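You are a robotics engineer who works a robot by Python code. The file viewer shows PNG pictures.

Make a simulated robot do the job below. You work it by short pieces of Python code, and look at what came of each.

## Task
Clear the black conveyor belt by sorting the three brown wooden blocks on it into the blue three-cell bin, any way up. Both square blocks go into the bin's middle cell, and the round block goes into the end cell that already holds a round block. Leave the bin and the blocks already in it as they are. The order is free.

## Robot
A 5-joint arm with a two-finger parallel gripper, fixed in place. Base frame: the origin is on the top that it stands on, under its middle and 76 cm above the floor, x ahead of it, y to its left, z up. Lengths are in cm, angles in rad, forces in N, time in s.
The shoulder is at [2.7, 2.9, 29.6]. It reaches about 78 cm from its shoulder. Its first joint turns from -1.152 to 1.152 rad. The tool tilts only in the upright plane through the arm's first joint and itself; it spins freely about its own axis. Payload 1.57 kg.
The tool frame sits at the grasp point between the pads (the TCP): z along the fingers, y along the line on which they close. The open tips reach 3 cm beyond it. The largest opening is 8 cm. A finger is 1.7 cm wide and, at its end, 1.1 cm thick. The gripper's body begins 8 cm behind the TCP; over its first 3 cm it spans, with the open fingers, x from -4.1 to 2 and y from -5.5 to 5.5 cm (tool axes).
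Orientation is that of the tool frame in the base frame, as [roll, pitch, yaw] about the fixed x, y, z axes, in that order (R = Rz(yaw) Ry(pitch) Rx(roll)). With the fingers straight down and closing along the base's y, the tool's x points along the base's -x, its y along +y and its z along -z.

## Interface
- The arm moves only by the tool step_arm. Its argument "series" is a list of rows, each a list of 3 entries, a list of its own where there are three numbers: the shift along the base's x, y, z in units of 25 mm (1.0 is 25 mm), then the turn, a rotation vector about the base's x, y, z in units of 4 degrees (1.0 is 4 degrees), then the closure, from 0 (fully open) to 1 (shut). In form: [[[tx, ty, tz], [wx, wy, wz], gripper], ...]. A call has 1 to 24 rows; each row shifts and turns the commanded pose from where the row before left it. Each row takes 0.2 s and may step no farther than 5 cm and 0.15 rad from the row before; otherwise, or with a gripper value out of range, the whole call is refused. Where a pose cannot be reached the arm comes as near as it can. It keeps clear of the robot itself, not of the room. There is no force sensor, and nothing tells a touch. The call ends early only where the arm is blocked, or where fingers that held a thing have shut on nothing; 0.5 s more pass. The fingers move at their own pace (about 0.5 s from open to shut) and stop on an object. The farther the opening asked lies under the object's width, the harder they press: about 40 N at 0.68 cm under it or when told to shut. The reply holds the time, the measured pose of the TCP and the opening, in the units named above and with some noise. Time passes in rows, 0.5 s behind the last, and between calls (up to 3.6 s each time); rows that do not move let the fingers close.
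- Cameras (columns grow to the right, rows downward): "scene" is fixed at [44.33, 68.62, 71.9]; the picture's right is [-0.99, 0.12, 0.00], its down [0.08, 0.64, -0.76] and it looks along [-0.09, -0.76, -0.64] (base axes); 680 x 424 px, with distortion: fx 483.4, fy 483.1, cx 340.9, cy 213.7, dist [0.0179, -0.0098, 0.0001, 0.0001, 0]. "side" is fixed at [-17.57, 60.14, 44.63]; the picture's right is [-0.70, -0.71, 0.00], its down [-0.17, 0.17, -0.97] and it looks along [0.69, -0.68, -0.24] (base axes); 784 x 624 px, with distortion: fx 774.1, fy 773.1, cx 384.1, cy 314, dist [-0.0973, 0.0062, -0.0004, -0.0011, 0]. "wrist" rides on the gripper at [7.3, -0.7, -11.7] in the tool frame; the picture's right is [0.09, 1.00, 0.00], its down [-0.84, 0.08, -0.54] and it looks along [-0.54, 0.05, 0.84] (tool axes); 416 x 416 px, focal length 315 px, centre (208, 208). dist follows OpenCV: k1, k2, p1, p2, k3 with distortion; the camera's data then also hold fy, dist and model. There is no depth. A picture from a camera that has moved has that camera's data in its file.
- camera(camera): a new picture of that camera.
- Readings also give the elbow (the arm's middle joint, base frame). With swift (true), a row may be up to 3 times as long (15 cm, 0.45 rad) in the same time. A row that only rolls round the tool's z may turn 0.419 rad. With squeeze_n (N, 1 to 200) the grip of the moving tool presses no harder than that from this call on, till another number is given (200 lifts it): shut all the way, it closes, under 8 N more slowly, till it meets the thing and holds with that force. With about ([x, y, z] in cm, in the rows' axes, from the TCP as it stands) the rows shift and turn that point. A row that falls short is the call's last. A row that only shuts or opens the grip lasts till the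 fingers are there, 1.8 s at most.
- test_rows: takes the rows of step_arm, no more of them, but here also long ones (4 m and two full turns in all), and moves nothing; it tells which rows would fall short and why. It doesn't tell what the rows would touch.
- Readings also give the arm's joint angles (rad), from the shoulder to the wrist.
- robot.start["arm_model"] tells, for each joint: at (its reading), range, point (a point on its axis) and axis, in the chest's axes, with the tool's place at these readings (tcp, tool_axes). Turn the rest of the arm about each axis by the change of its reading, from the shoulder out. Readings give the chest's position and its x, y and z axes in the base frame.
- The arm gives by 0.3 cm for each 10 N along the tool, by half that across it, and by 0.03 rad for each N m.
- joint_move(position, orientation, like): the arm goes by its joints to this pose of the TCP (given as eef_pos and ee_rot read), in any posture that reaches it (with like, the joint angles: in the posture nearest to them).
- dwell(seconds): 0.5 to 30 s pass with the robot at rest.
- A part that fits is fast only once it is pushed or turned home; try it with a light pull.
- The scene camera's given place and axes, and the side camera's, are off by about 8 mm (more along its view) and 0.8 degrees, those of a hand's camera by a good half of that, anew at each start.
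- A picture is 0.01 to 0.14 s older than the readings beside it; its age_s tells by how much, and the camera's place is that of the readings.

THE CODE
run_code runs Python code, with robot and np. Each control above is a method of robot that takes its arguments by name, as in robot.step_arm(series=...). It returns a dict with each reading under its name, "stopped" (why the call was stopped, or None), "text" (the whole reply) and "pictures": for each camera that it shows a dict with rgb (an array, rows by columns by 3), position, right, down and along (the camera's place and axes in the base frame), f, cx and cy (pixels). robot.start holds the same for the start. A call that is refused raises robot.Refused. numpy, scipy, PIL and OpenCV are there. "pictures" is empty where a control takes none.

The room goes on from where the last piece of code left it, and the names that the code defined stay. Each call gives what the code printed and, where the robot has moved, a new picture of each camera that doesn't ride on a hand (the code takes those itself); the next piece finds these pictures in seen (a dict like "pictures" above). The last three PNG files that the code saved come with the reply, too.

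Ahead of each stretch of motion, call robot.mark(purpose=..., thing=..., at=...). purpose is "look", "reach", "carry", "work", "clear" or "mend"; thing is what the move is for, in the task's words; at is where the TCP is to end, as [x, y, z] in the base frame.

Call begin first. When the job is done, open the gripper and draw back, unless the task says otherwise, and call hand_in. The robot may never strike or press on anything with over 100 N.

Request:
begin()

```text
The code runs in /workdir/runs/start0.
clock: 0.0
eef_pos: [23.46, 24.81, 44.75]
ee_rot: [-3.141, -0.001, 3.141]
gripper_width: 8.02
joint angles: [-0.813, -0.024, 0.0, 1.309, 0.0, 1.855, 0.813]
elbow: [4.31, 4.26, 55.43]
chest position: [0.04, 0.01, 29.6]
chest axes: [[1.0, 0.0002, 0.0], [-0.0002, 1.0, 0.0], [0.0, 0.0, 1.0]]
at 0 s; pictures: scene, side
```

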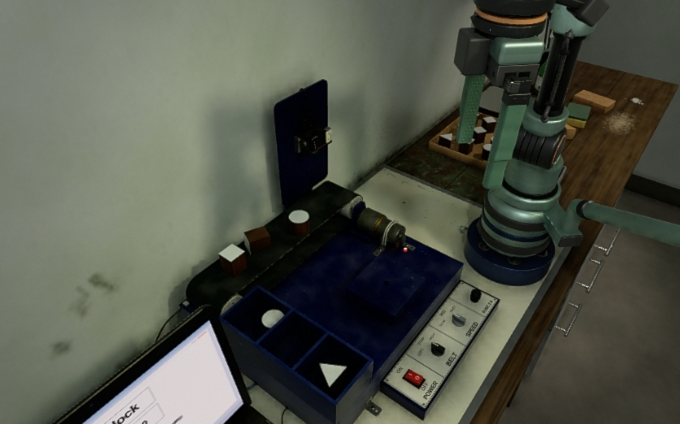

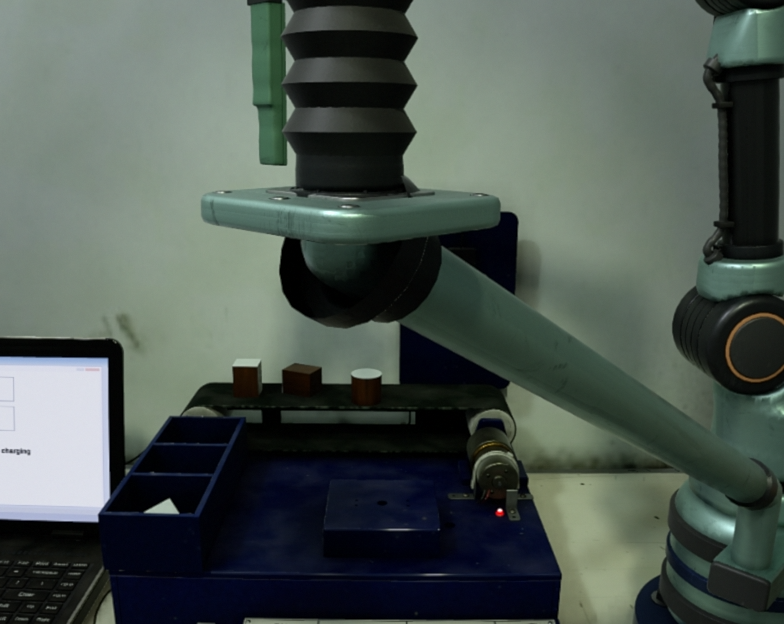

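```python
from PIL import Image
import cv2
s=robot.start
for k,v in s.items():
    if k!='pictures': print(k,v)
for k,p in s['pictures'].items():
    print(k,{a:b for a,b in p.items() if a!='rgb'})
def enh(rgb,g=0.55): return (255*(rgb/255.)**g).astype(np.uint8)
def crop(rgb,box,sc,name,g=0.55):
    im=Image.fromarray(enh(rgb,g)).crop(box); im=im.resize((int(im.width*sc),int(im.height*sc)),Image.BICUBIC); im.save(name)
crop(s['pictures']['scene']['rgb'],(170,160,450,424),4,'a.png')
crop(s['pictures']['side']['rgb'],(80,320,420,600),3,'b.png')
w=robot.camera(camera='wrist')
print(w['text'])
p=w['pictures']['wrist'];print({a:b for a,b in p.items() if a!='rgb'})
crop(p['rgb'],(0,0,416,416),2,'c.png')
```

```text
stopped None
text clock: 0.0
eef_pos: [23.46, 24.81, 44.75]
ee_rot: [-3.141, -0.001, 3.141]
gripper_width: 8.02
joint angles: [-0.813, -0.024, 0.0, 1.309, 0.0, 1.855, 0.813]
elbow: [4.31, 4.26, 55.43]
chest position: [0.04, 0.01, 29.6]
chest axes: [[1.0, 0.0002, 0.0], [-0.0002, 1.0, 0.0], [0.0, 0.0, 1.0]]
clock 0.0
eef_pos [23.46, 24.81, 44.75]
ee_rot [-3.141, -0.001, 3.141]
gripper_width 8.02
joint angles [-0.813, -0.024, 0.0, 1.309, 0.0, 1.855, 0.813]
elbow [4.31, 4.26, 55.43]
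chest position [0.04, 0.01, 29.6]
chest axes [[1.0, 0.0002, 0.0], [-0.0002, 1.0, 0.0], [0.0, 0.0, 1.0]]
arm_model {'at': [-0.81332, -0.02374, 0.0, 1.30917, 0.0, 1.85598, 0.81297], 'range': [[-1.11701, 1.11701], [-1.46608, 2.05949], [0.0, 0.0], [0.03491, 2.56563], [0.0, 0.0], [-1.8675, 2.16421], [-3.00197, 3.00197]], 'point': [[0.0, 0.0, -10.6], [2.75, 2.91, 0.0], [2.62, 2.77, 7.73], [3.97, 4.2, 25.81], [9.89, 10.46, 30.82], [23.44, 24.79, 36.61], [23.44, 24.79, 30.61]], 'axis': [[0.0, 0.0, -1.0], [-0.7266, 0.687, 0.0], [0.0, 0.0, 0.0], [-0.7266, 0.687, 0.0], [0.0, 0.0, 0.0], [-0.7266, 0.687, 0.0], [0.0001, 0.0001, -1.0]], 'slides': [False, False, False, False, False, False, False], 'tcp': [23.44, 24.8, 15.11], 'tool_axes': [[-1.0, -0.0005, -0.0001], [-0.0005, 1.0, 0.0001], [0.0001, 0.0001, -1.0]]}
scene {'position': array([44.33, 68.62, 71.9 ]), 'right': array([-0.9925,  0.1221,  0.    ]), 'down': array([ 0.0787,  0.6398, -0.7645]), 'along': array([-0.0933, -0.7588, -0.6446]), 'f': 483.4, 'cx': 340.9, 'cy': 213.7, 'fy': 483.1, 'dist': array([ 0.0179, -0.0098,  0.0001,  0.0001,  0.    ]), 'model': 'radial', 'age_s': 0.089}
wrist {'position': array([16.17, 24.01, 56.36]), 'right': array([-9.380e-02,  9.956e-01,  5.000e-04]), 'down': array([0.8365, 0.0786, 0.5423]), 'along': array([ 0.5399,  0.0514, -0.8402]), 'f': 315.3, 'cx': 208.0, 'cy': 208.0, 'age_s': 0.046}
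side {'position': array([-17.57,  60.14,  44.63]), 'right': array([-0.7046, -0.7096,  0.    ]), 'down': array([-0.1676,  0.1664, -0.9717]), 'along': array([ 0.6896, -0.6846, -0.2362]), 'f': 774.1, 'cx': 384.1, 'cy': 314.0, 'fy': 773.1, 'dist': array([-0.0973,  0.0062, -0.0004, -0.0011,  0.    ]), 'model': 'radial', 'age_s': 0.082}
taken
{'position': array([16.17, 24.01, 56.36]), 'right': array([-9.380e-02,  9.956e-01,  5.000e-04]), 'down': array([0.8365, 0.0786, 0.5423]), 'along': array([ 0.5399,  0.0514, -0.8402]), 'f': 315.3, 'cx': 208.0, 'cy': 208.0, 'age_s': 0.046}
at 0 s; pictures: a.png, b.png, c.png
```

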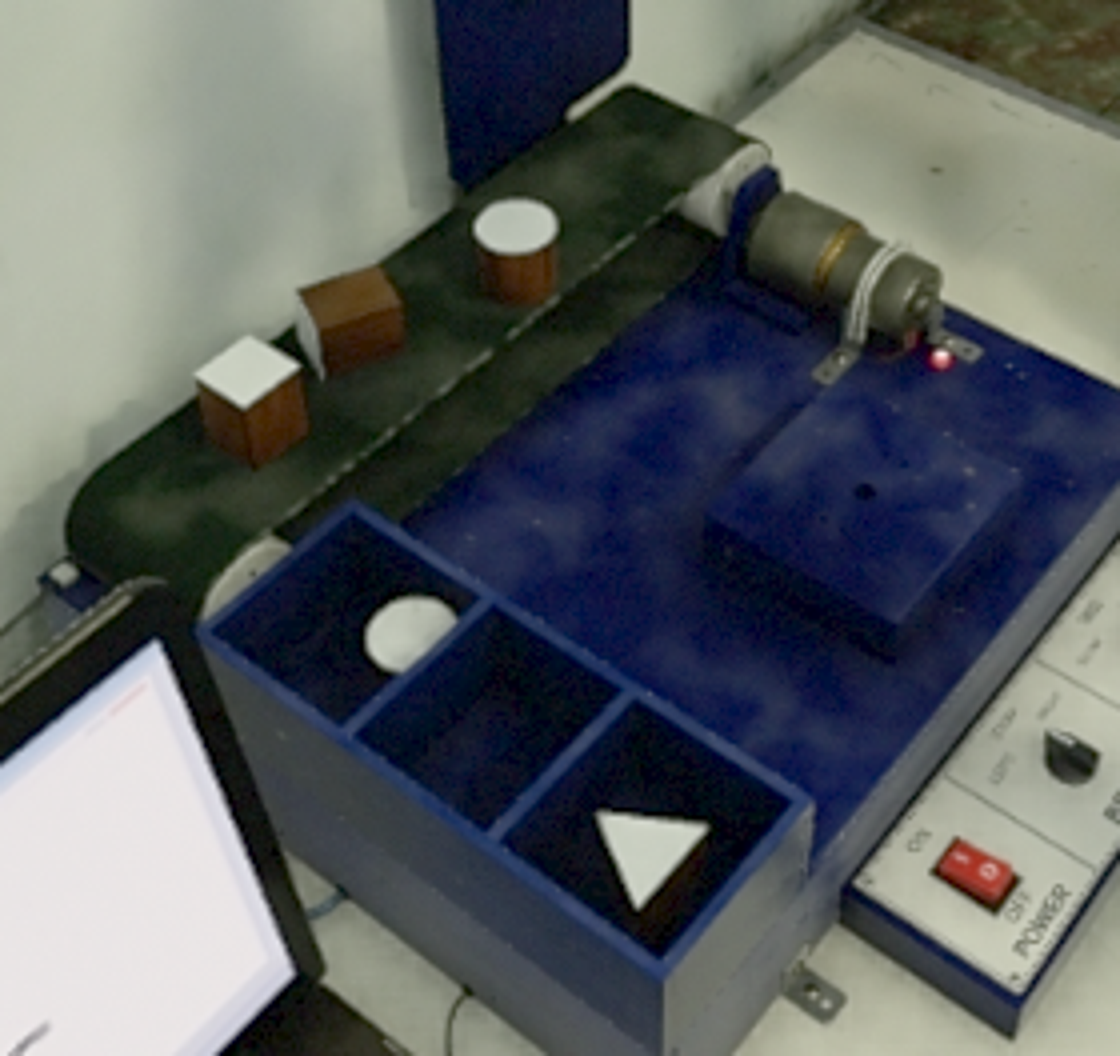

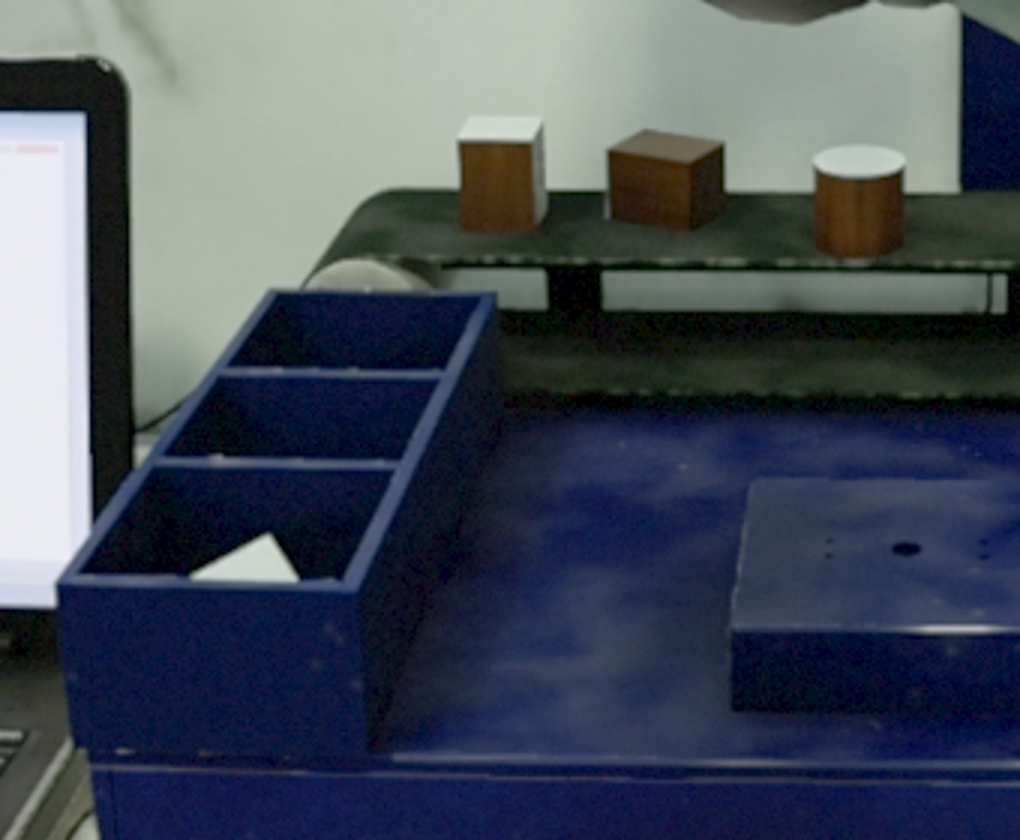

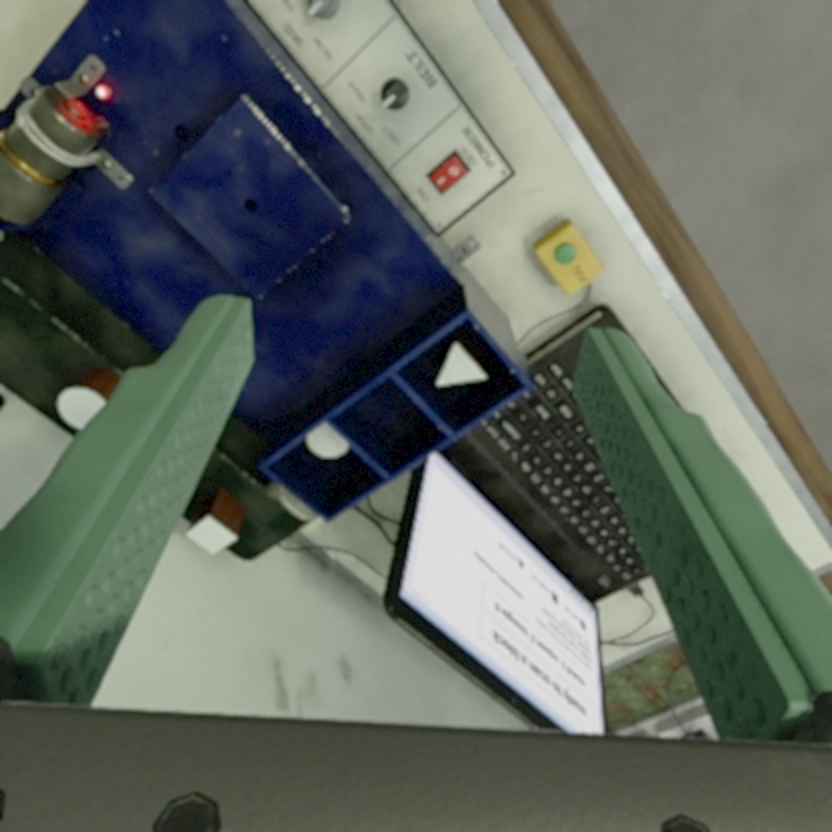

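```python
def avg(cam,n=6):
    ps=[robot.camera(camera=cam)['pictures'][cam] for _ in range(n)]
    p=dict(ps[-1]); p['rgb']=np.mean([q['rgb'].astype(float) for q in ps],0)
    for k in ['position','right','down','along']: p[k]=np.mean([q[k] for q in ps],0)
    return p
C0={c:avg(c) for c in ['scene','side','wrist']}
def K(p): return np.array([[p['f'],0,p['cx']],[0,p.get('fy',p['f']),p['cy']],[0,0,1.]])
def Rm(p): return np.array([p['right'],p['down'],p['along']])
def ray(p,uv):
    n=cv2.undistortPoints(np.array([[uv]],float),K(p),np.array(p.get('dist',np.zeros(5)),float))[0,0]
    d=Rm(p).T@np.array([n[0],n[1],1]); return np.array(p['position']),d/np.linalg.norm(d)
def proj(p,X):
    X=np.atleast_2d(X).astype(float); Xc=(X-p['position'])@Rm(p).T
    return cv2.projectPoints(Xc,np.zeros(3),np.zeros(3),K(p),np.array(p.get('dist',np.zeros(5)),float))[0][:,0]
def tri(obs):
    A=np.zeros((3,3));b=np.zeros(3)
    for p,uv in obs:
        o,d=ray(p,uv);M=np.eye(3)-np.outer(d,d);A+=M;b+=M@o
    X=np.linalg.solve(A,b);return X,[np.round(proj(p,X)[0]-uv,1) for p,uv in obs]
def onz(p,uv,z):
    o,d=ray(p,uv);return o+d*(z-o[2])/d[2]
sc=lambda u,v:(170+u/4-.5,160+v/4-.5); sd=lambda u,v:(80+u/3-.5,320+v/3-.5); wr=lambda u,v:(u/2-.5,v/2-.5)
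F={'A':(sc(198,631),sd(271,290),wr(325,519)),'B':(sc(355,501),sd(496,293),wr(259,467)),'C':(sc(812,800),sd(358,592),wr(468,311)),'D':(sc(664,981),sd(58,586),wr(536,386)),
'hole':(sc(864,491),sd(906,548),wr(251,205)),'led':(sc(940,358),(499,512),wr(103,91)),'sq1':(sc(248,372),sd(501,129),wr(212,534)),'cyl':(sc(515,226),sd(859,161),wr(82,408))}
for k,v in F.items():
    print(k,*tri([(C0[c],uv) for c,uv in zip(['scene','side','wrist'],v)]))
crop(C0['scene']['rgb'],(205,195,325,285),9,'a.png')
crop(C0['side']['rgb'],(220,345,400,420),7,'b.png')
crop(C0['wrist']['rgb'],(10,130,290,300),4.5,'c.png')
```

```text
A [57.14364725 19.74204444 12.2580069 ] [array([ 0.2, -3.7]), array([2.3, 5.6]), array([2.6, 2.6])]
B [51.25851539 13.79576949 12.2971919 ] [array([-0.1, -3.8]), array([0.7, 4.7]), array([2.3, 1.5])]
C [35.04951575 29.94407487 12.20965598] [array([ 0. , -3.8]), array([0. , 5.8]), array([1.8, 2.1])]
D [40.97105628 36.19874054 12.37480198] [array([ 0.6, -3.5]), array([-0.7,  5.6]), array([1. , 2.2])]
hole [29.63046571 13.47304014  9.58181623] [array([ 1. , -3.6]), array([1. , 5.8]), array([2.3, 3.7])]
led [23.57589064  2.93584785  6.80037696] [array([ 1.3, -3.8]), array([1.3, 5.7]), array([3.4, 4.9])]
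sq1 [54.97891108 10.71298725 17.18086919] [array([ 0.3, -4. ]), array([0.5, 5.1]), array([2.3, 1.8])]
cyl [43.72322342  1.98720589 16.49996317] [array([ 0.5, -4.1]), array([1.5, 5.1]), array([3.8, 2.5])]
at 0 s; pictures: a.png, b.png, c.png
```

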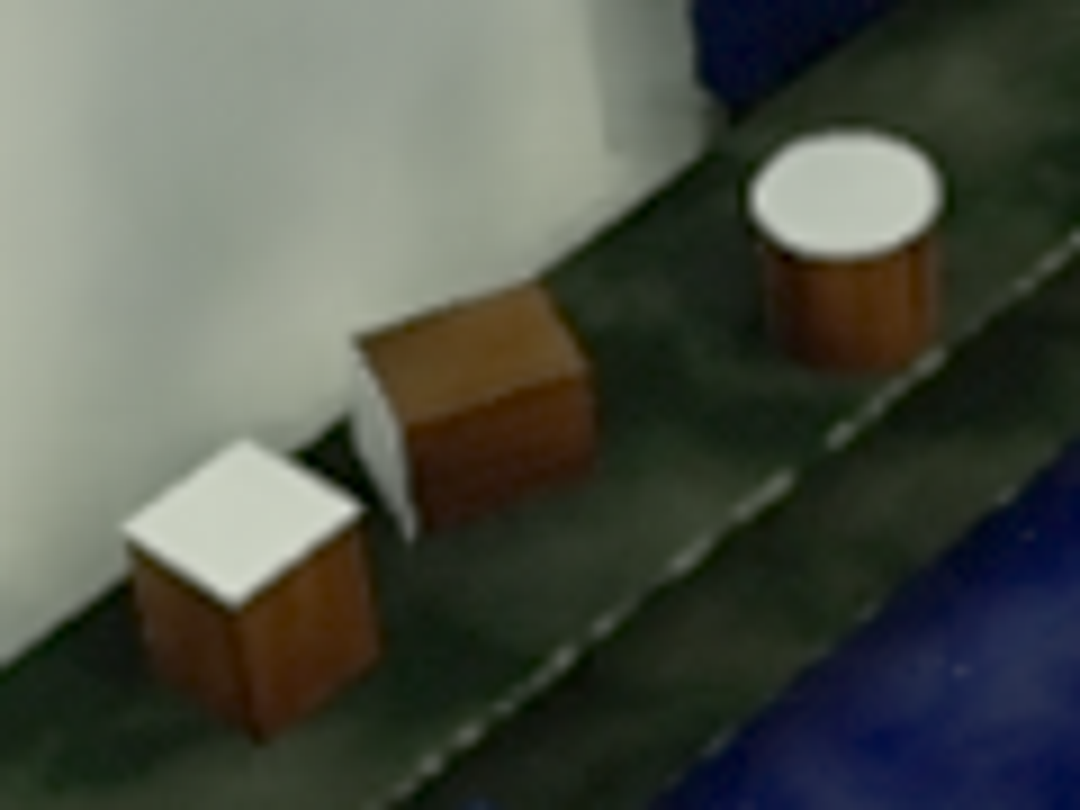

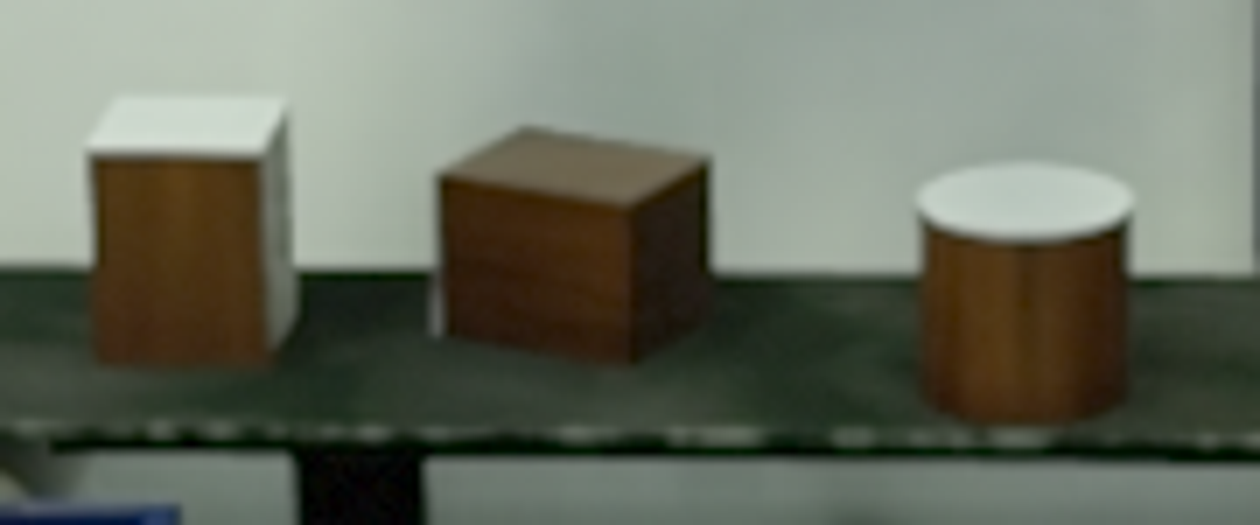

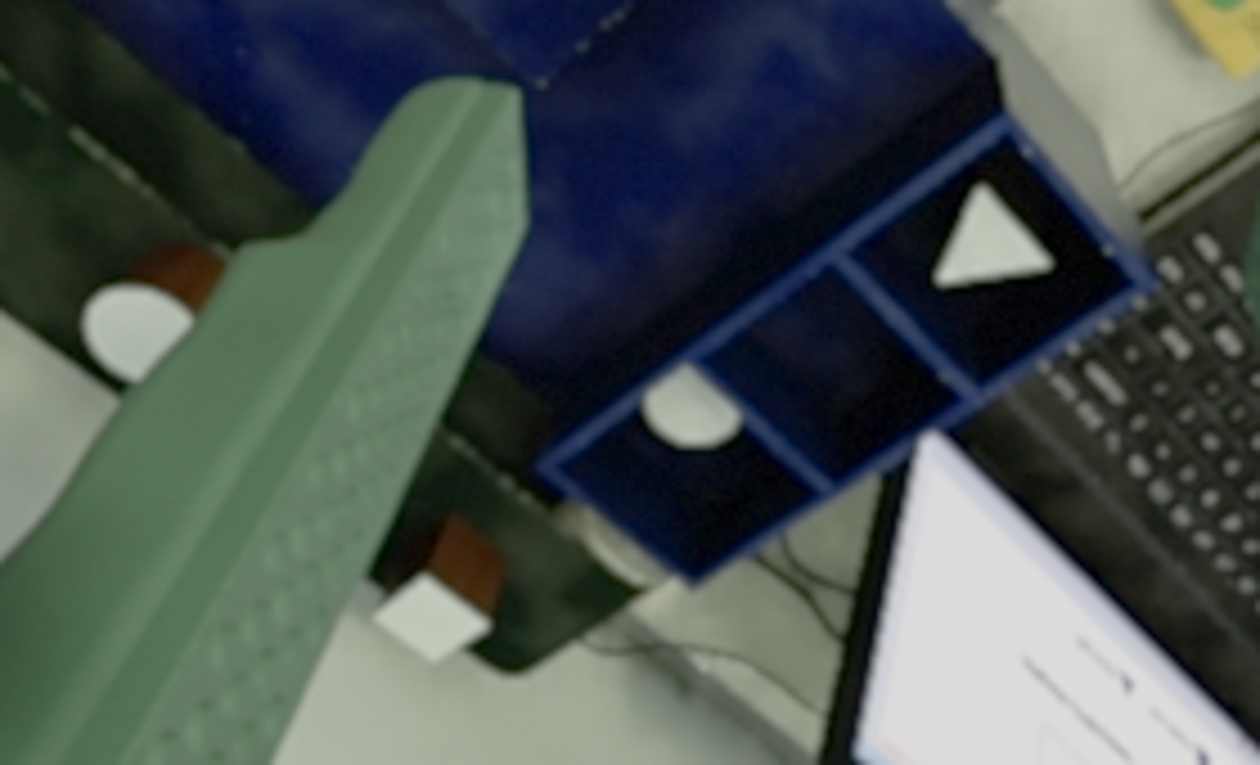

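```python
from scipy.optimize import least_squares
from scipy.spatial.transform import Rotation as Rot
np.set_printoptions(precision=2,suppress=True)
sc2=lambda u,v:(205+u/9-.5,195+v/9-.5); sd2=lambda u,v:(220+u/7-.5,345+v/7-.5); wr2=lambda u,v:(10+u/4.5-.5,130+v/4.5-.5)
OBS={k:dict(zip(['scene','side','w0'],v)) for k,v in F.items() if k not in('sq1','cyl')}
OBS['A']['w0']=wr2(693,588);OBS['B']['w0']=wr2(535,468);OBS['C']['w0']=wr2(1007,112);OBS['D']['w0']=wr2(1160,284)
OBS.update({
's1a':dict(scene=sc2(236,606),side=sd2(86,154),w0=wr2(493,624)),
's1b':dict(scene=sc2(121,528),side=sd2(117,97),w0=wr2(435,664)),
's1c':dict(scene=sc2(245,437),side=sd2(290,97),w0=wr2(372,620)),
's1d':dict(scene=sc2(365,508),side=sd2(263,156),w0=wr2(428,570)),
's1a_':dict(scene=sc2(257,742),side=sd2(95,365)),
's1d_':dict(scene=sc2(382,648),side=sd2(271,367),w0=wr2(452,514)),
's2a':dict(scene=sc2(403,428),side=sd2(437,177)),
's2b':dict(scene=sc2(355,337),side=sd2(525,127)),
's2c':dict(scene=sc2(540,284),side=sd2(712,157)),
's2d':dict(scene=sc2(590,367),side=sd2(633,207)),
's2a_':dict(scene=sc2(412,543),side=sd2(437,338)),
's2d_':dict(scene=sc2(598,472),side=sd2(635,364)),
'cyl':dict(scene=sc2(846,194),side=sd2(1025,201),w0=wr2(139,331)),
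'd1R':dict(scene=sc(492,598),side=sd(448,374),w0=wr2(690,355)),
'd1L':dict(scene=sc(347,733),side=sd(220,372),w0=wr2(828,490)),
'd2R':dict(scene=sc(632,688),side=sd(405,466),w0=wr2(838,254)),
'd2L':dict(scene=sc(493,840),side=sd(150,461),w0=wr2(978,396)),
't1':dict(scene=sc(595,810),side=sd(269,532),w0=wr2(931,289)),
't2':dict(scene=sc(711,823),w0=wr2(983,178)),
't3':dict(scene=sc(638,912),w0=wr2(1058,268)),
})
CAM={'scene':C0['scene'],'side':C0['side'],'w0':C0['wrist']}
def corr(p,d):
    q=dict(p);R=Rm(p); U,_,Vt=np.linalg.svd(R);R=U@Vt
    q['position']=np.array(p['position'])+R.T@d[:3]
    R2=Rot.from_rotvec(d[3:]).as_matrix()@R
    q['right'],q['down'],q['along']=R2;return q
def ci(c): return 0 if c=='scene' else 1 if c=='side' else 2
KNOWN=[]
def BA(extra=None,show=True):
    names=[k for k in OBS if len(OBS[k])>1]
    X0=np.array([tri([(CAM[c],uv) for c,uv in OBS[k].items()])[0] for k in names])
    sig=np.array([[.45,.45,.7,.008,.008,.008]]*2+[[.25,.25,.4,.005,.005,.005]])
    def f(x):
        D=x[:18].reshape(3,6);X=dict(zip(names,x[18:].reshape(-1,3)))
        cs={c:corr(p,D[ci(c)]) for c,p in CAM.items()}
        r=[(D/sig).ravel()]
        for c in cs:
            ks=[k for k in names if c in OBS[k]]
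            if ks: r.append(((proj(cs[c],np.array([X[k] for k in ks]))-np.array([OBS[k][c] for k in ks]))/.5).ravel())
        for c,P,uv,sg in KNOWN: r.append((proj(cs[c],P)[0]-uv)/sg)
        for grp in [['A','B','C','D','d1R','d1L','d2R','d2L'],['s1a','s1b','s1c','s1d'],['s2a','s2b','s2c','s2d'],['s1a_','s1d_','s2a_','s2d_'],['t1','t2','t3']]:
            z=np.array([X[k][2] for k in grp]);r.append((z-z.mean())/.03)
        return np.concatenate(r)
    s=least_squares(f,np.r_[np.zeros(18),X0.ravel()],x_scale='jac')
    D=s.x[:18].reshape(3,6);X=dict(zip(names,s.x[18:].reshape(-1,3)))
    cs={c:corr(p,D[ci(c)]) for c,p in CAM.items()}
    sd_=np.sqrt(np.diag(np.linalg.inv(s.jac.T@s.jac)))[18:].reshape(-1,3)
    if show:
        print(D[:,:3],np.degrees(D[:,3:]),s.cost)
        for k,e in zip(names,sd_): print(k,X[k],e,{c:np.round(proj(cs[c],X[k])[0]-uv,1).tolist() for c,uv in OBS[k].items()})
    return D,X,cs
D,X,CS=BA()
def draw(p,pts,box,scl,name,g=.55):
    im=Image.fromarray(enh(p['rgb'],g)).crop(box); im=np.array(im.resize((int(im.width*scl),int(im.height*scl)),Image.BICUBIC))
    for uv in proj(p,np.array(pts)):
        cv2.circle(im,(int((uv[0]+.5-box[0])*scl),int((uv[1]+.5-box[1])*scl)),3,(255,0,0),-1)
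    Image.fromarray(im).save(name)
T=np.array([23.46,24.81,44.73])
tips=[T+[dx,sy*dy,-3] for dx in(-.85,.85) for sy in(-1,1) for dy in (4,5.1)]
circ=[[r*np.cos(a),r*np.sin(a),0] for a in np.linspace(0,6.28,24) for r in (9,)]
draw(CS['scene'],tips+circ,(430,80,600,300),5,'a.png')
draw(CS['side'],tips,(230,90,380,200),6,'b.png')
```

```text
[[-0.06 -0.33 -0.21]
 [ 0.18 -0.   -0.03]
 [ 0.08 -0.02  0.26]] [[-0.41 -0.54  0.22]
 [ 0.29 -0.16  0.32]
 [-0.08 -0.18  0.03]] 39.99489348801986
A [56.39 19.87 12.57] [0.48 0.34 0.46] {'scene': [0.1, 0.4], 'side': [0.3, -0.0], 'w0': [-0.0, 0.4]}
B [50.55 13.79 12.56] [0.44 0.37 0.46] {'scene': [-0.4, -0.2], 'side': [0.1, -0.5], 'w0': [0.5, -0.7]}
C [34.38 29.84 12.55] [0.32 0.28 0.46] {'scene': [-0.1, -0.6], 'side': [-0.1, -0.4], 'w0': [0.7, -0.3]}
D [40.35 35.98 12.56] [0.35 0.28 0.46] {'scene': [0.3, -0.5], 'side': [-0.5, -0.1], 'w0': [-0.3, -0.2]}
hole [29.02 13.54 10.02] [0.32 0.35 0.49] {'scene': [0.1, 0.0], 'side': [0.0, 0.0], 'w0': [-0.0, 0.1]}
led [22.98  3.12  7.33] [0.32 0.43 0.52] {'scene': [0.2, -0.1], 'side': [0.0, 0.1], 'w0': [-0.0, 0.2]}
s1a [54.25 12.89 17.41] [0.47 0.37 0.43] {'scene': [0.4, -0.1], 'side': [-0.8, -0.1], 'w0': [-0.8, -0.3]}
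s1b [56.46 10.7  17.42] [0.49 0.39 0.43] {'scene': [-0.1, -0.0], 'side': [-0.3, -0.1], 'w0': [-0.3, -0.5]}
s1c [54.4   8.58 17.43] [0.48 0.4  0.43] {'scene': [-0.3, 0.1], 'side': [-0.1, 0.0], 'w0': [-0.2, -0.5]}
s1d [52.05 10.8  17.41] [0.46 0.38 0.43] {'scene': [0.5, 0.4], 'side': [0.1, 0.0], 'w0': [-0.2, 0.8]}
s1a_ [54.46 12.65 13.64] [0.48 0.38 0.46] {'scene': [0.0, 0.1], 'side': [0.0, -0.1]}
s1d_ [52.3  10.64 13.65] [0.46 0.39 0.46] {'scene': [-0.2, 0.5], 'side': [-0.0, 0.0], 'w0': [-0.4, -0.3]}
s2a [51.6   7.64 16.48] [0.46 0.41 0.44] {'scene': [0.1, 0.0], 'side': [-0.0, -0.2]}
s2b [52.59  4.96 16.5 ] [0.47 0.43 0.44] {'scene': [-0.1, -0.0], 'side': [0.1, 0.2]}
s2c [49.07  3.77 16.5 ] [0.45 0.44 0.44] {'scene': [-0.1, -0.2], 'side': [-0.0, 0.3]}
s2d [48.1   6.3  16.48] [0.44 0.42 0.44] {'scene': [0.2, -0.1], 'side': [-0.1, -0.1]}
s2a_ [51.71  7.69 13.63] [0.47 0.41 0.46] {'scene': [0.3, -0.3], 'side': [-0.3, -0.3]}
s2d_ [48.23  6.21 13.64] [0.44 0.42 0.46] {'scene': [-0.1, -0.1], 'side': [0.0, 0.2]}
cyl [43.    2.17 16.83] [0.41 0.44 0.45] {'scene': [0.0, -0.1], 'side': [0.6, 0.1], 'w0': [0.5, 0.6]}
d1R [45.14 19.54 12.58] [0.4  0.33 0.46] {'scene': [0.3, -0.1], 'side': [0.2, 0.6], 'w0': [0.0, 1.0]}
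d1L [50.75 25.09 12.57] [0.43 0.31 0.46] {'scene': [-0.1, -0.2], 'side': [0.2, 0.1], 'w0': [0.5, 0.2]}
d2R [40.21 24.51 12.58] [0.36 0.3  0.46] {'scene': [0.0, 0.4], 'side': [-0.2, -0.0], 'w0': [-0.6, -0.2]}
d2L [45.76 30.25 12.6 ] [0.39 0.29 0.46] {'scene': [-0.6, 0.4], 'side': [0.5, 0.6], 'w0': [0.1, 0.1]}
t1 [42.11 28.29 10.93] [0.37 0.29 0.47] {'scene': [-0.9, -0.3], 'side': [0.3, -0.2], 'w0': [1.0, -0.9]}
t2 [37.79 29.42 10.92] [0.34 0.29 0.47] {'scene': [0.7, 0.2], 'w0': [-0.3, 0.8]}
t3 [40.91 32.59 10.94] [0.36 0.29 0.47] {'scene': [-0.2, 0.3], 'w0': [-0.3, -0.4]}
at 0 s; pictures: a.png, b.png
```

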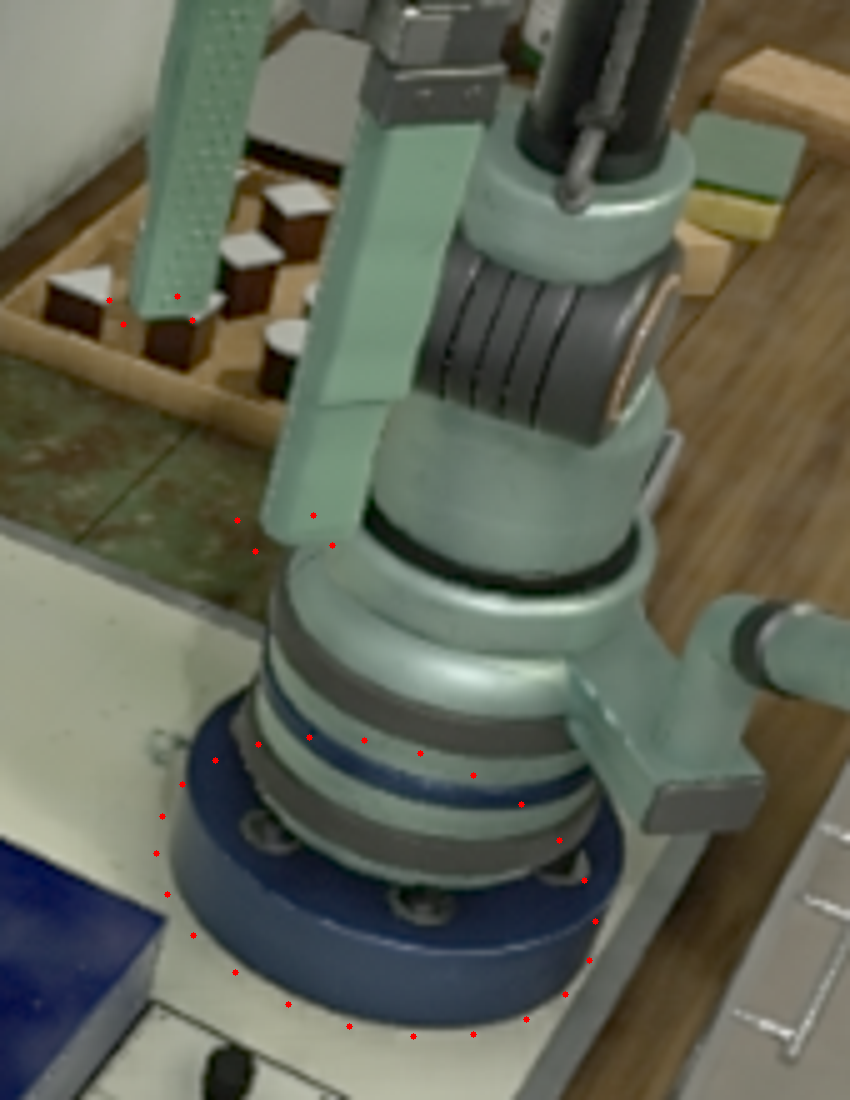

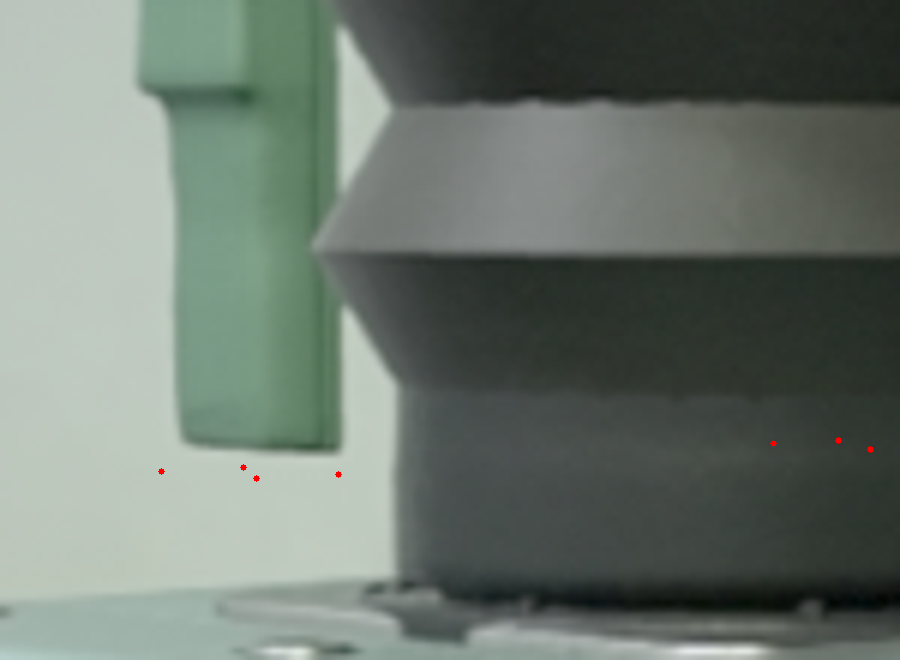

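```python
cp=lambda box,s,u,v:(box[0]+u/s-.5,box[1]+v/s-.5)
KNOWN[:]=[('scene',T+[0,-4,-3],cp((430,80),5,176,318),1.),('scene',T+[0,5.0,-3],cp((430,80),5,316,543),1.2),
('side',T+[-.85,4,-3],cp((230,90),6,340,451),1.5),('side',T+[.8,5.,-3],cp((230,90),6,177,444),2)]
D,X,CS=BA()
crop(C0['scene']['rgb'],(250,70,390,230),6,'a.png',.45)
crop(C0['side']['rgb'],(380,190,560,420),4,'b.png',.45)
crop(C0['scene']['rgb'],(0,0,680,424),2,'c.png',.55)
```

```text
[[-0.41 -0.3  -0.2 ]
 [ 0.18  0.22  0.17]
 [-0.05  0.05  0.59]] [[-0.33 -0.47  0.26]
 [ 0.29 -0.1   0.31]
 [-0.01 -0.1   0.09]] 41.47616443292554
A [56.89 19.67 12.17] [0.32 0.22 0.28] {'scene': [0.1, 0.4], 'side': [0.3, -0.0], 'w0': [0.0, 0.4]}
B [51.02 13.56 12.16] [0.28 0.24 0.28] {'scene': [-0.3, -0.2], 'side': [0.1, -0.6], 'w0': [0.5, -0.7]}
C [34.75 29.67 12.15] [0.16 0.15 0.27] {'scene': [-0.1, -0.6], 'side': [-0.1, -0.4], 'w0': [0.7, -0.3]}
D [40.75 35.85 12.16] [0.2  0.16 0.27] {'scene': [0.2, -0.4], 'side': [-0.5, -0.1], 'w0': [-0.3, -0.2]}
hole [29.38 13.3   9.6 ] [0.16 0.22 0.3 ] {'scene': [0.1, 0.1], 'side': [0.0, 0.0], 'w0': [-0.1, 0.1]}
led [23.33  2.83  6.9 ] [0.16 0.3  0.34] {'scene': [0.2, -0.1], 'side': [0.0, 0.1], 'w0': [-0.0, 0.2]}
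s1a [54.75 12.65 17.03] [0.3  0.25 0.25] {'scene': [0.4, -0.1], 'side': [-0.8, -0.1], 'w0': [-0.8, -0.3]}
s1b [56.98 10.45 17.04] [0.32 0.27 0.25] {'scene': [-0.1, -0.0], 'side': [-0.3, -0.1], 'w0': [-0.3, -0.5]}
s1c [54.91  8.32 17.04] [0.31 0.28 0.25] {'scene': [-0.3, 0.1], 'side': [-0.1, -0.0], 'w0': [-0.2, -0.5]}
s1d [52.54 10.55 17.03] [0.29 0.26 0.25] {'scene': [0.5, 0.4], 'side': [0.1, 0.0], 'w0': [-0.2, 0.8]}
s1a_ [54.96 12.42 13.23] [0.32 0.26 0.28] {'scene': [0.0, 0.1], 'side': [0.0, -0.1]}
s1d_ [52.8  10.39 13.24] [0.3  0.26 0.28] {'scene': [-0.3, 0.5], 'side': [0.0, 0.0], 'w0': [-0.4, -0.4]}
s2a [52.09  7.37 16.09] [0.29 0.29 0.26] {'scene': [0.1, 0.0], 'side': [-0.0, -0.2]}
s2b [53.09  4.69 16.1 ] [0.31 0.31 0.26] {'scene': [-0.1, -0.0], 'side': [0.1, 0.2]}
s2c [49.56  3.48 16.1 ] [0.28 0.31 0.26] {'scene': [-0.1, -0.2], 'side': [-0.0, 0.3]}
s2d [48.58  6.03 16.09] [0.27 0.29 0.26] {'scene': [0.2, -0.1], 'side': [-0.1, -0.1]}
s2a_ [52.2   7.43 13.22] [0.3  0.29 0.28] {'scene': [0.3, -0.4], 'side': [-0.3, -0.3]}
s2d_ [48.71  5.94 13.24] [0.27 0.3  0.28] {'scene': [-0.1, -0.1], 'side': [-0.0, 0.2]}
cyl [43.45  1.87 16.43] [0.24 0.31 0.26] {'scene': [0.0, -0.1], 'side': [0.6, 0.1], 'w0': [0.5, 0.6]}
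d1R [45.58 19.34 12.18] [0.23 0.2  0.28] {'scene': [0.3, -0.1], 'side': [0.2, 0.6], 'w0': [0.0, 1.0]}
d1L [51.22 24.92 12.17] [0.28 0.19 0.28] {'scene': [-0.1, -0.2], 'side': [0.2, 0.1], 'w0': [0.5, 0.2]}
d2R [40.62 24.32 12.18] [0.2  0.17 0.27] {'scene': [0.1, 0.5], 'side': [-0.2, -0.0], 'w0': [-0.6, -0.2]}
d2L [46.19 30.1  12.2 ] [0.24 0.17 0.28] {'scene': [-0.6, 0.4], 'side': [0.5, 0.6], 'w0': [0.1, 0.1]}
t1 [42.53 28.12 10.52] [0.22 0.17 0.29] {'scene': [-0.9, -0.3], 'side': [0.3, -0.3], 'w0': [1.0, -0.9]}
t2 [38.19 29.26 10.52] [0.19 0.17 0.29] {'scene': [0.7, 0.2], 'w0': [-0.3, 0.8]}
t3 [41.31 32.44 10.53] [0.21 0.17 0.29] {'scene': [-0.2, 0.3], 'w0': [-0.3, -0.4]}
at 0 s; pictures: a.png, b.png, c.png
```

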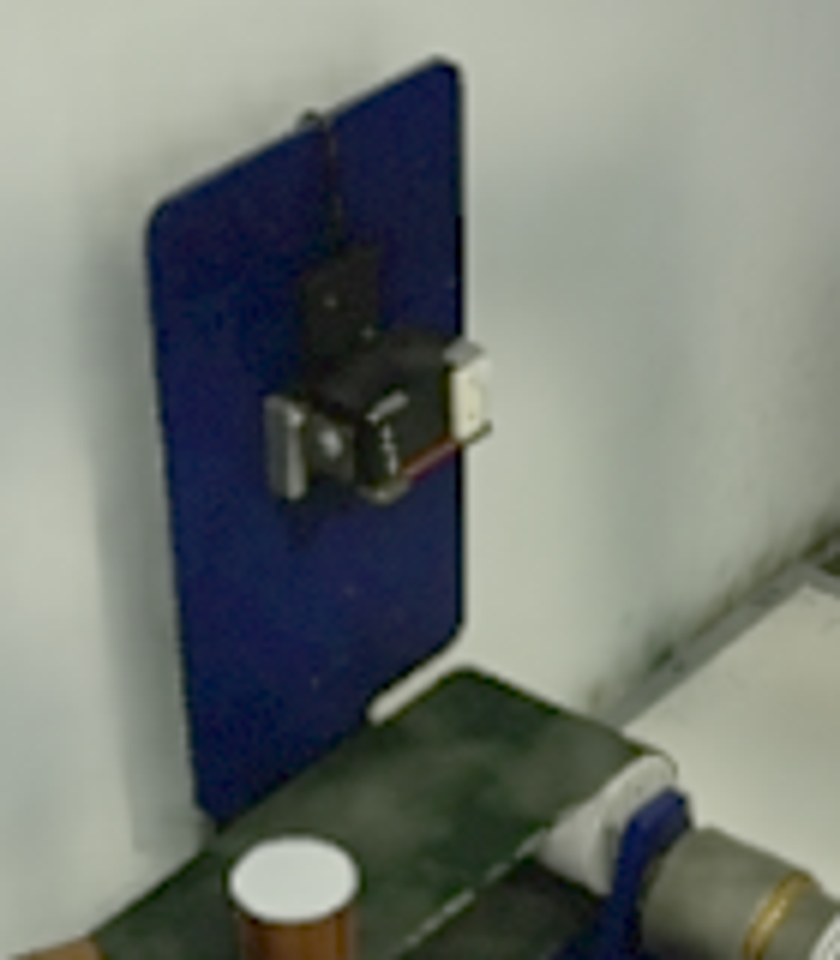

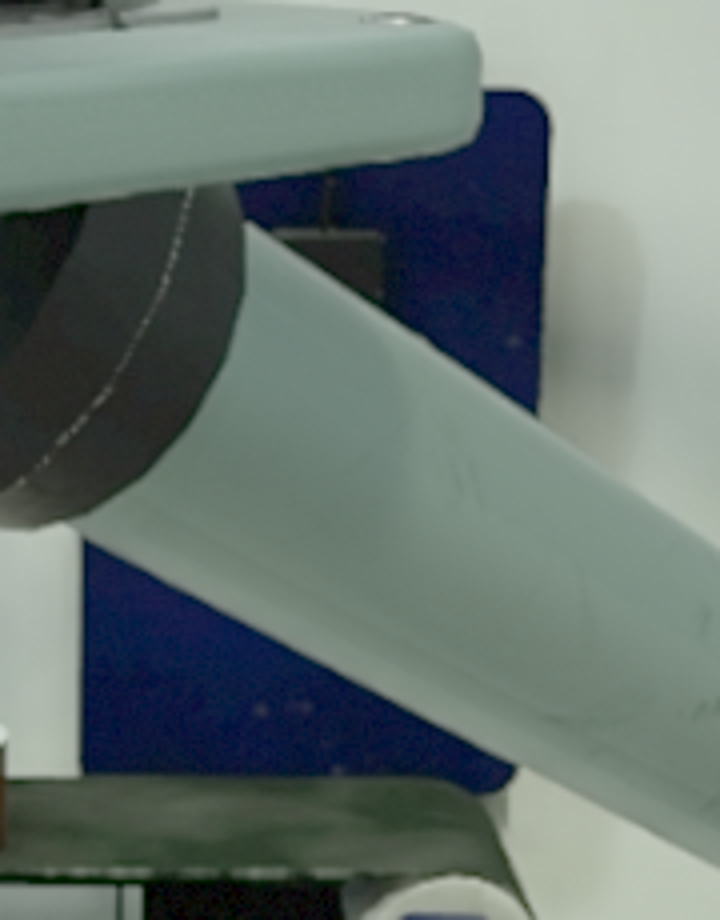

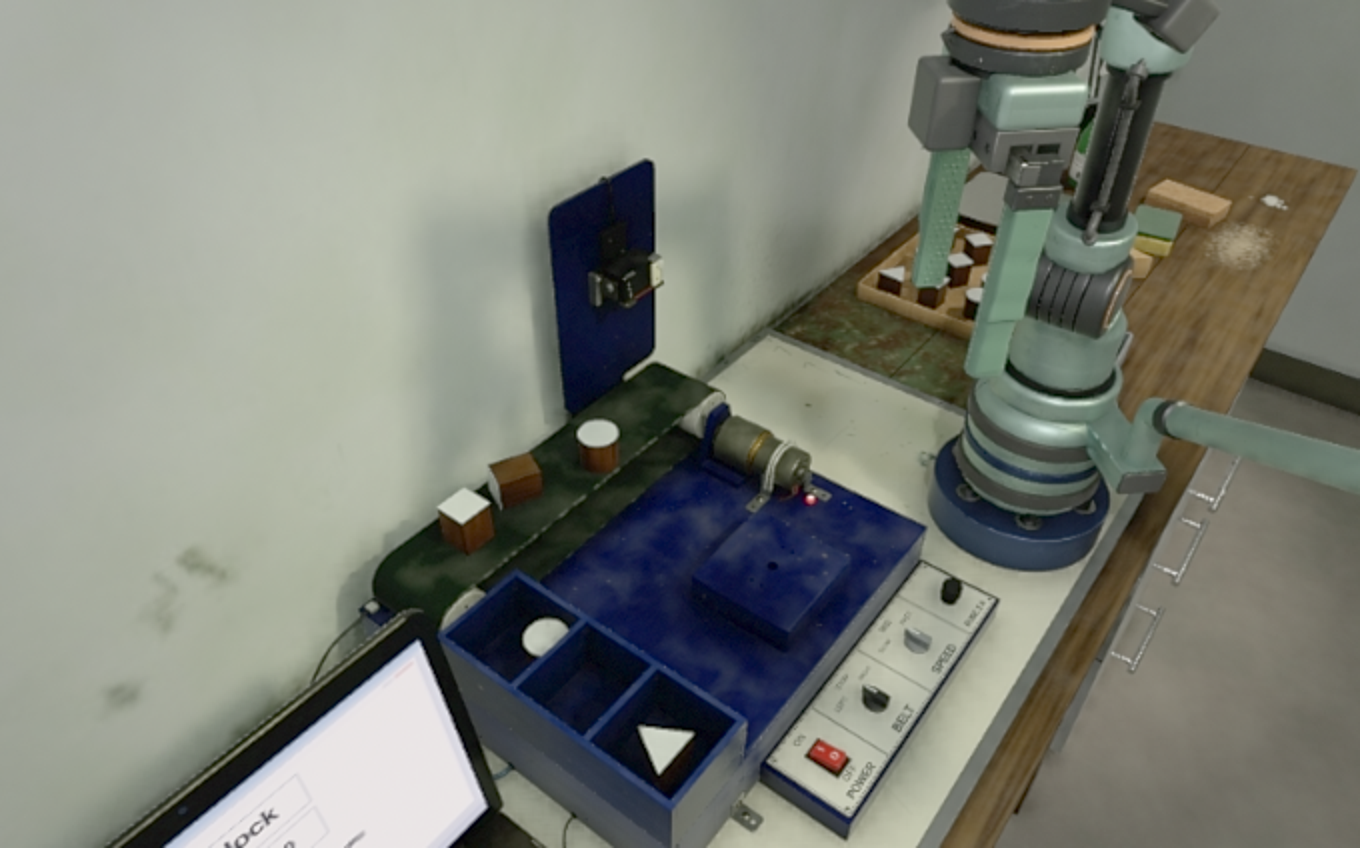

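```python
def rigframe():
    global U,V,TH
    v=(X['C']-X['B']+X['D']-X['A']);v[2]=0;V=v/np.linalg.norm(v);U=np.array([V[1],-V[0],0]);TH=np.arctan2(U[1],U[0])
rigframe()
uvz=lambda P:np.array([P@U,P@V,P[2]]); xyz=lambda u,v,z:u*U+v*V+np.array([0,0,z])
print(np.degrees(TH))
for k in X: print(k,uvz(X[k]))
S,SD,W0=CS['scene'],CS['side'],CS['w0']
def t(n,obs):
    P,e=tri(obs);print(n,P,uvz(P),e)
t('board top right',[(S,cp((250,70),6,458,62)),(SD,cp((380,190),4,542,100))])
t('plate tr',[(S,cp((250,70),6,378,245)),(SD,cp((380,190),4,385,234))])
t('screen corner',[(S,sc(160,640)),(SD,sd(84,113)),(W0,wr2(932,428))])
t('screen corner b',[(S,sc(160,640)),(SD,sd(84,113)),(W0,wr(400,596))])
t('lid corner',[(S,sc(165,585)),(SD,sd(120,65)),(W0,wr(386,604))])
t('screen low',[(S,sc(295,970)),(W0,wr2(932,428))])
t('round in bin',[(S,sc(412,636)),(W0,wr2(692,405))])
print('wall foot',uvz(onz(S,(385,166),0)),uvz(onz(S,(355,188),0)))
def onv(p,uv,v):
    o,d=ray(p,uv);return o+d*(v-o@V)/(d@V)
for v in(-35,-32,-30,-28):
    print(v,[uvz(onv(S,cp((250,70),6,*q),v)) for q in [(150,215),(275,400),(380,495),(490,430),(480,350),(385,410)]])
print('belt edges',uvz(onz(S,sc2(740,510),13.23)),uvz(onz(S,sc2(620,215),13.23)))
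print('bin floor/deck',uvz(onv(SD,sd(372,755),uvz(X['C'])[1])))
```

```text
45.1066817882145
A [ 54.09 -26.42  12.17]
B [ 45.62 -26.58  12.16]
C [45.55 -3.67 12.15]
D [54.16 -3.56 12.16]
hole [ 30.16 -11.43   9.6 ]
led [ 18.47 -14.53   6.9 ]
s1a [ 47.61 -29.86  17.03]
s1b [ 47.62 -32.99  17.04]
s1c [ 44.65 -33.02  17.04]
s1d [ 44.56 -29.78  17.03]
s1a_ [ 47.59 -30.17  13.23]
s1d_ [ 44.63 -30.07  13.24]
s2a [ 41.99 -31.7   16.09]
s2b [ 40.79 -34.3   16.1 ]
s2c [ 37.44 -32.65  16.1 ]
s2d [ 38.56 -30.16  16.09]
s2a_ [ 42.11 -31.73  13.22]
s2d_ [ 38.58 -30.31  13.24]
cyl [ 31.99 -29.46  16.43]
d1R [ 45.87 -18.64  12.18]
d1L [ 53.8  -18.7   12.17]
d2R [ 45.9  -11.61  12.18]
d2L [ 53.92 -11.48  12.2 ]
t1 [ 49.94 -10.28  10.52]
t2 [47.68 -6.4  10.52]
t3 [52.14 -6.37 10.53]
board top right [ 36.53 -15.93  33.87] [ 14.5  -37.12  33.87] [array([-0.,  0.]), array([ 0. , -0.1])]
plate tr [ 39.4  -12.2   29.83] [ 19.17 -36.52  29.83] [array([ 0.1, -0.4]), array([-0.3,  0.5])]
screen corner [51.41 27.95 19.53] [ 56.09 -16.69  19.53] [array([39.2,  9.1]), array([11.5, 25.1]), array([-5.1, 45.6])]
screen corner b [56.47 26.59 20.65] [ 58.7  -21.24  20.65] [array([-0.5, -0.7]), array([0.4, 0.4]), array([ 0.6, -0.3])]
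lid corner [56.07 25.42 22.09] [ 57.59 -21.78  22.09] [array([ 0.3, -1.3]), array([-0.5,  1.7]), array([0.3, 0.6])]
screen low [53.86 29.35  3.85] [ 58.81 -17.44   3.85] [array([0.4, 0.4]), array([-0.3,  0.3])]
round in bin [48.92 19.28 10.29] [ 48.18 -21.05  10.29] [array([-0.2, -0.2]), array([ 0.2, -0.2])]
wall foot [-11.79 -38.74   0.  ] [  0.99 -39.2    0.  ]
-35 [array([ 30.2 , -35.  ,  35.67]), array([ 25.78, -35.  ,  27.91]), array([ 21.23, -35.  ,  22.35]), array([ 15.64, -35.  ,  22.08]), array([ 16.14, -35.  ,  25.28]), array([ 20.86, -35.  ,  25.28])]
-32 [array([ 33.09, -32.  ,  37.79]), array([ 28.93, -32.  ,  30.49]), array([ 24.65, -32.  ,  25.24]), array([ 19.39, -32.  ,  24.99]), array([ 19.85, -32.  ,  28.01]), array([ 24.3, -32. ,  28. ])]
-30 [array([ 35.03, -30.  ,  39.21]), array([ 31.04, -30.  ,  32.21]), array([ 26.93, -30.  ,  27.18]), array([ 21.88, -30.  ,  26.93]), array([ 22.33, -30.  ,  29.83]), array([ 26.6 , -30.  ,  29.82])]
-28 [array([ 36.96, -28.  ,  40.62]), array([ 33.14, -28.  ,  33.92]), array([ 29.21, -28.  ,  29.11]), array([ 24.38, -28.  ,  28.87]), array([ 24.8 , -28.  ,  31.65]), array([ 28.89, -28.  ,  31.64])]
belt edges [ 37.66 -27.39  13.23] [ 32.7  -35.35  13.23]
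bin floor/deck [45.48 -3.67  6.84]
at 0 s; pictures: none, as the robot has not moved
```

```python
cmd=dict(p=np.array([23.45,24.80,44.73]),psi=0.,w=8.)
def bez(P,t):
    P=[np.array(p,float) for p in P]
    while len(P)>1: P=[(1-t)*a+t*b for a,b in zip(P[:-1],P[1:])]
    return P[0]
def plan(ctrl,psi=None,w=None,step=3.5,n=None,tw=(0,1),gw=(0,1)):
    psi=cmd['psi'] if psi is None else psi; w=cmd['w'] if w is None else w
    pts=np.array([bez([cmd['p']]+list(ctrl),t) for t in np.linspace(0,1,200)])
    s=np.r_[0,np.cumsum(np.linalg.norm(np.diff(pts,axis=0),axis=1))];L=s[-1]
    ease=lambda t:(lambda t:t*t*(3-2*t))(np.clip(t,0,1))
    if n is None: n=int(max(2,np.ceil(1.5*L/step),np.ceil(1.5*abs(psi-cmd['psi'])/8/(tw[1]-tw[0]))))
    tt=np.linspace(0,1,n+1)
    P=np.array([np.interp(ease(tt)*L,s,pts[:,i]) for i in range(3)]).T
    A=cmd['psi']+(psi-cmd['psi'])*ease((tt-tw[0])/(tw[1]-tw[0]))
    W=cmd['w']+(w-cmd['w'])*np.clip((tt-gw[0])/(gw[1]-gw[0]),0,1)
    rows=[[((P[i+1]-P[i])/2.5).tolist(),[0,0,float((A[i+1]-A[i])/4)],float(1-W[i+1]/8)] for i in range(n)]
    return rows,P,A,W
def show(r): print({k:r[k] for k in ['clock','eef_pos','ee_rot','gripper_width','stopped']})
def go(*a,**k):
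    kw={'squeeze_n':k.pop('sq')} if 'sq' in k else {}
    rows,P,A,W=plan(*a,**k)
    r=robot.step_arm(series=rows,**kw);show(r)
    cmd.update(p=P[-1],psi=A[-1],w=W[-1]);print('cmd',cmd)
    if r['stopped']: raise RuntimeError(r['text'])
    return r
c=X['cyl'];H=np.array([c[0],c[1],22.3])
ctrl=[H+[-2,2,10],H]
rows,P,A,W=plan(ctrl,w=5.6,step=4.2,gw=(.2,.6));print(len(rows),robot.test_rows(series=rows)['text'])
robot.mark(purpose='reach',thing='round block',at=[c[0],c[1],17.8])
r=go(ctrl,w=5.6,step=4.2,gw=(.2,.6))
CAM['w1']=avg('wrist');W1=corr(CAM['w1'],D[2])
draw(W1,list(X.values()),(0,0,416,416),3,'a.png')
```

```text
14 every row is in reach
{'clock': 3.2, 'eef_pos': [43.42, 2.01, 22.06], 'ee_rot': [-3.141, -0.001, -3.14], 'gripper_width': 5.47, 'stopped': None}
cmd {'p': array([43.45,  1.87, 22.3 ]), 'psi': np.float64(0.0), 'w': np.float64(5.6)}
at 3 s; pictures: scene, side, a.png
```

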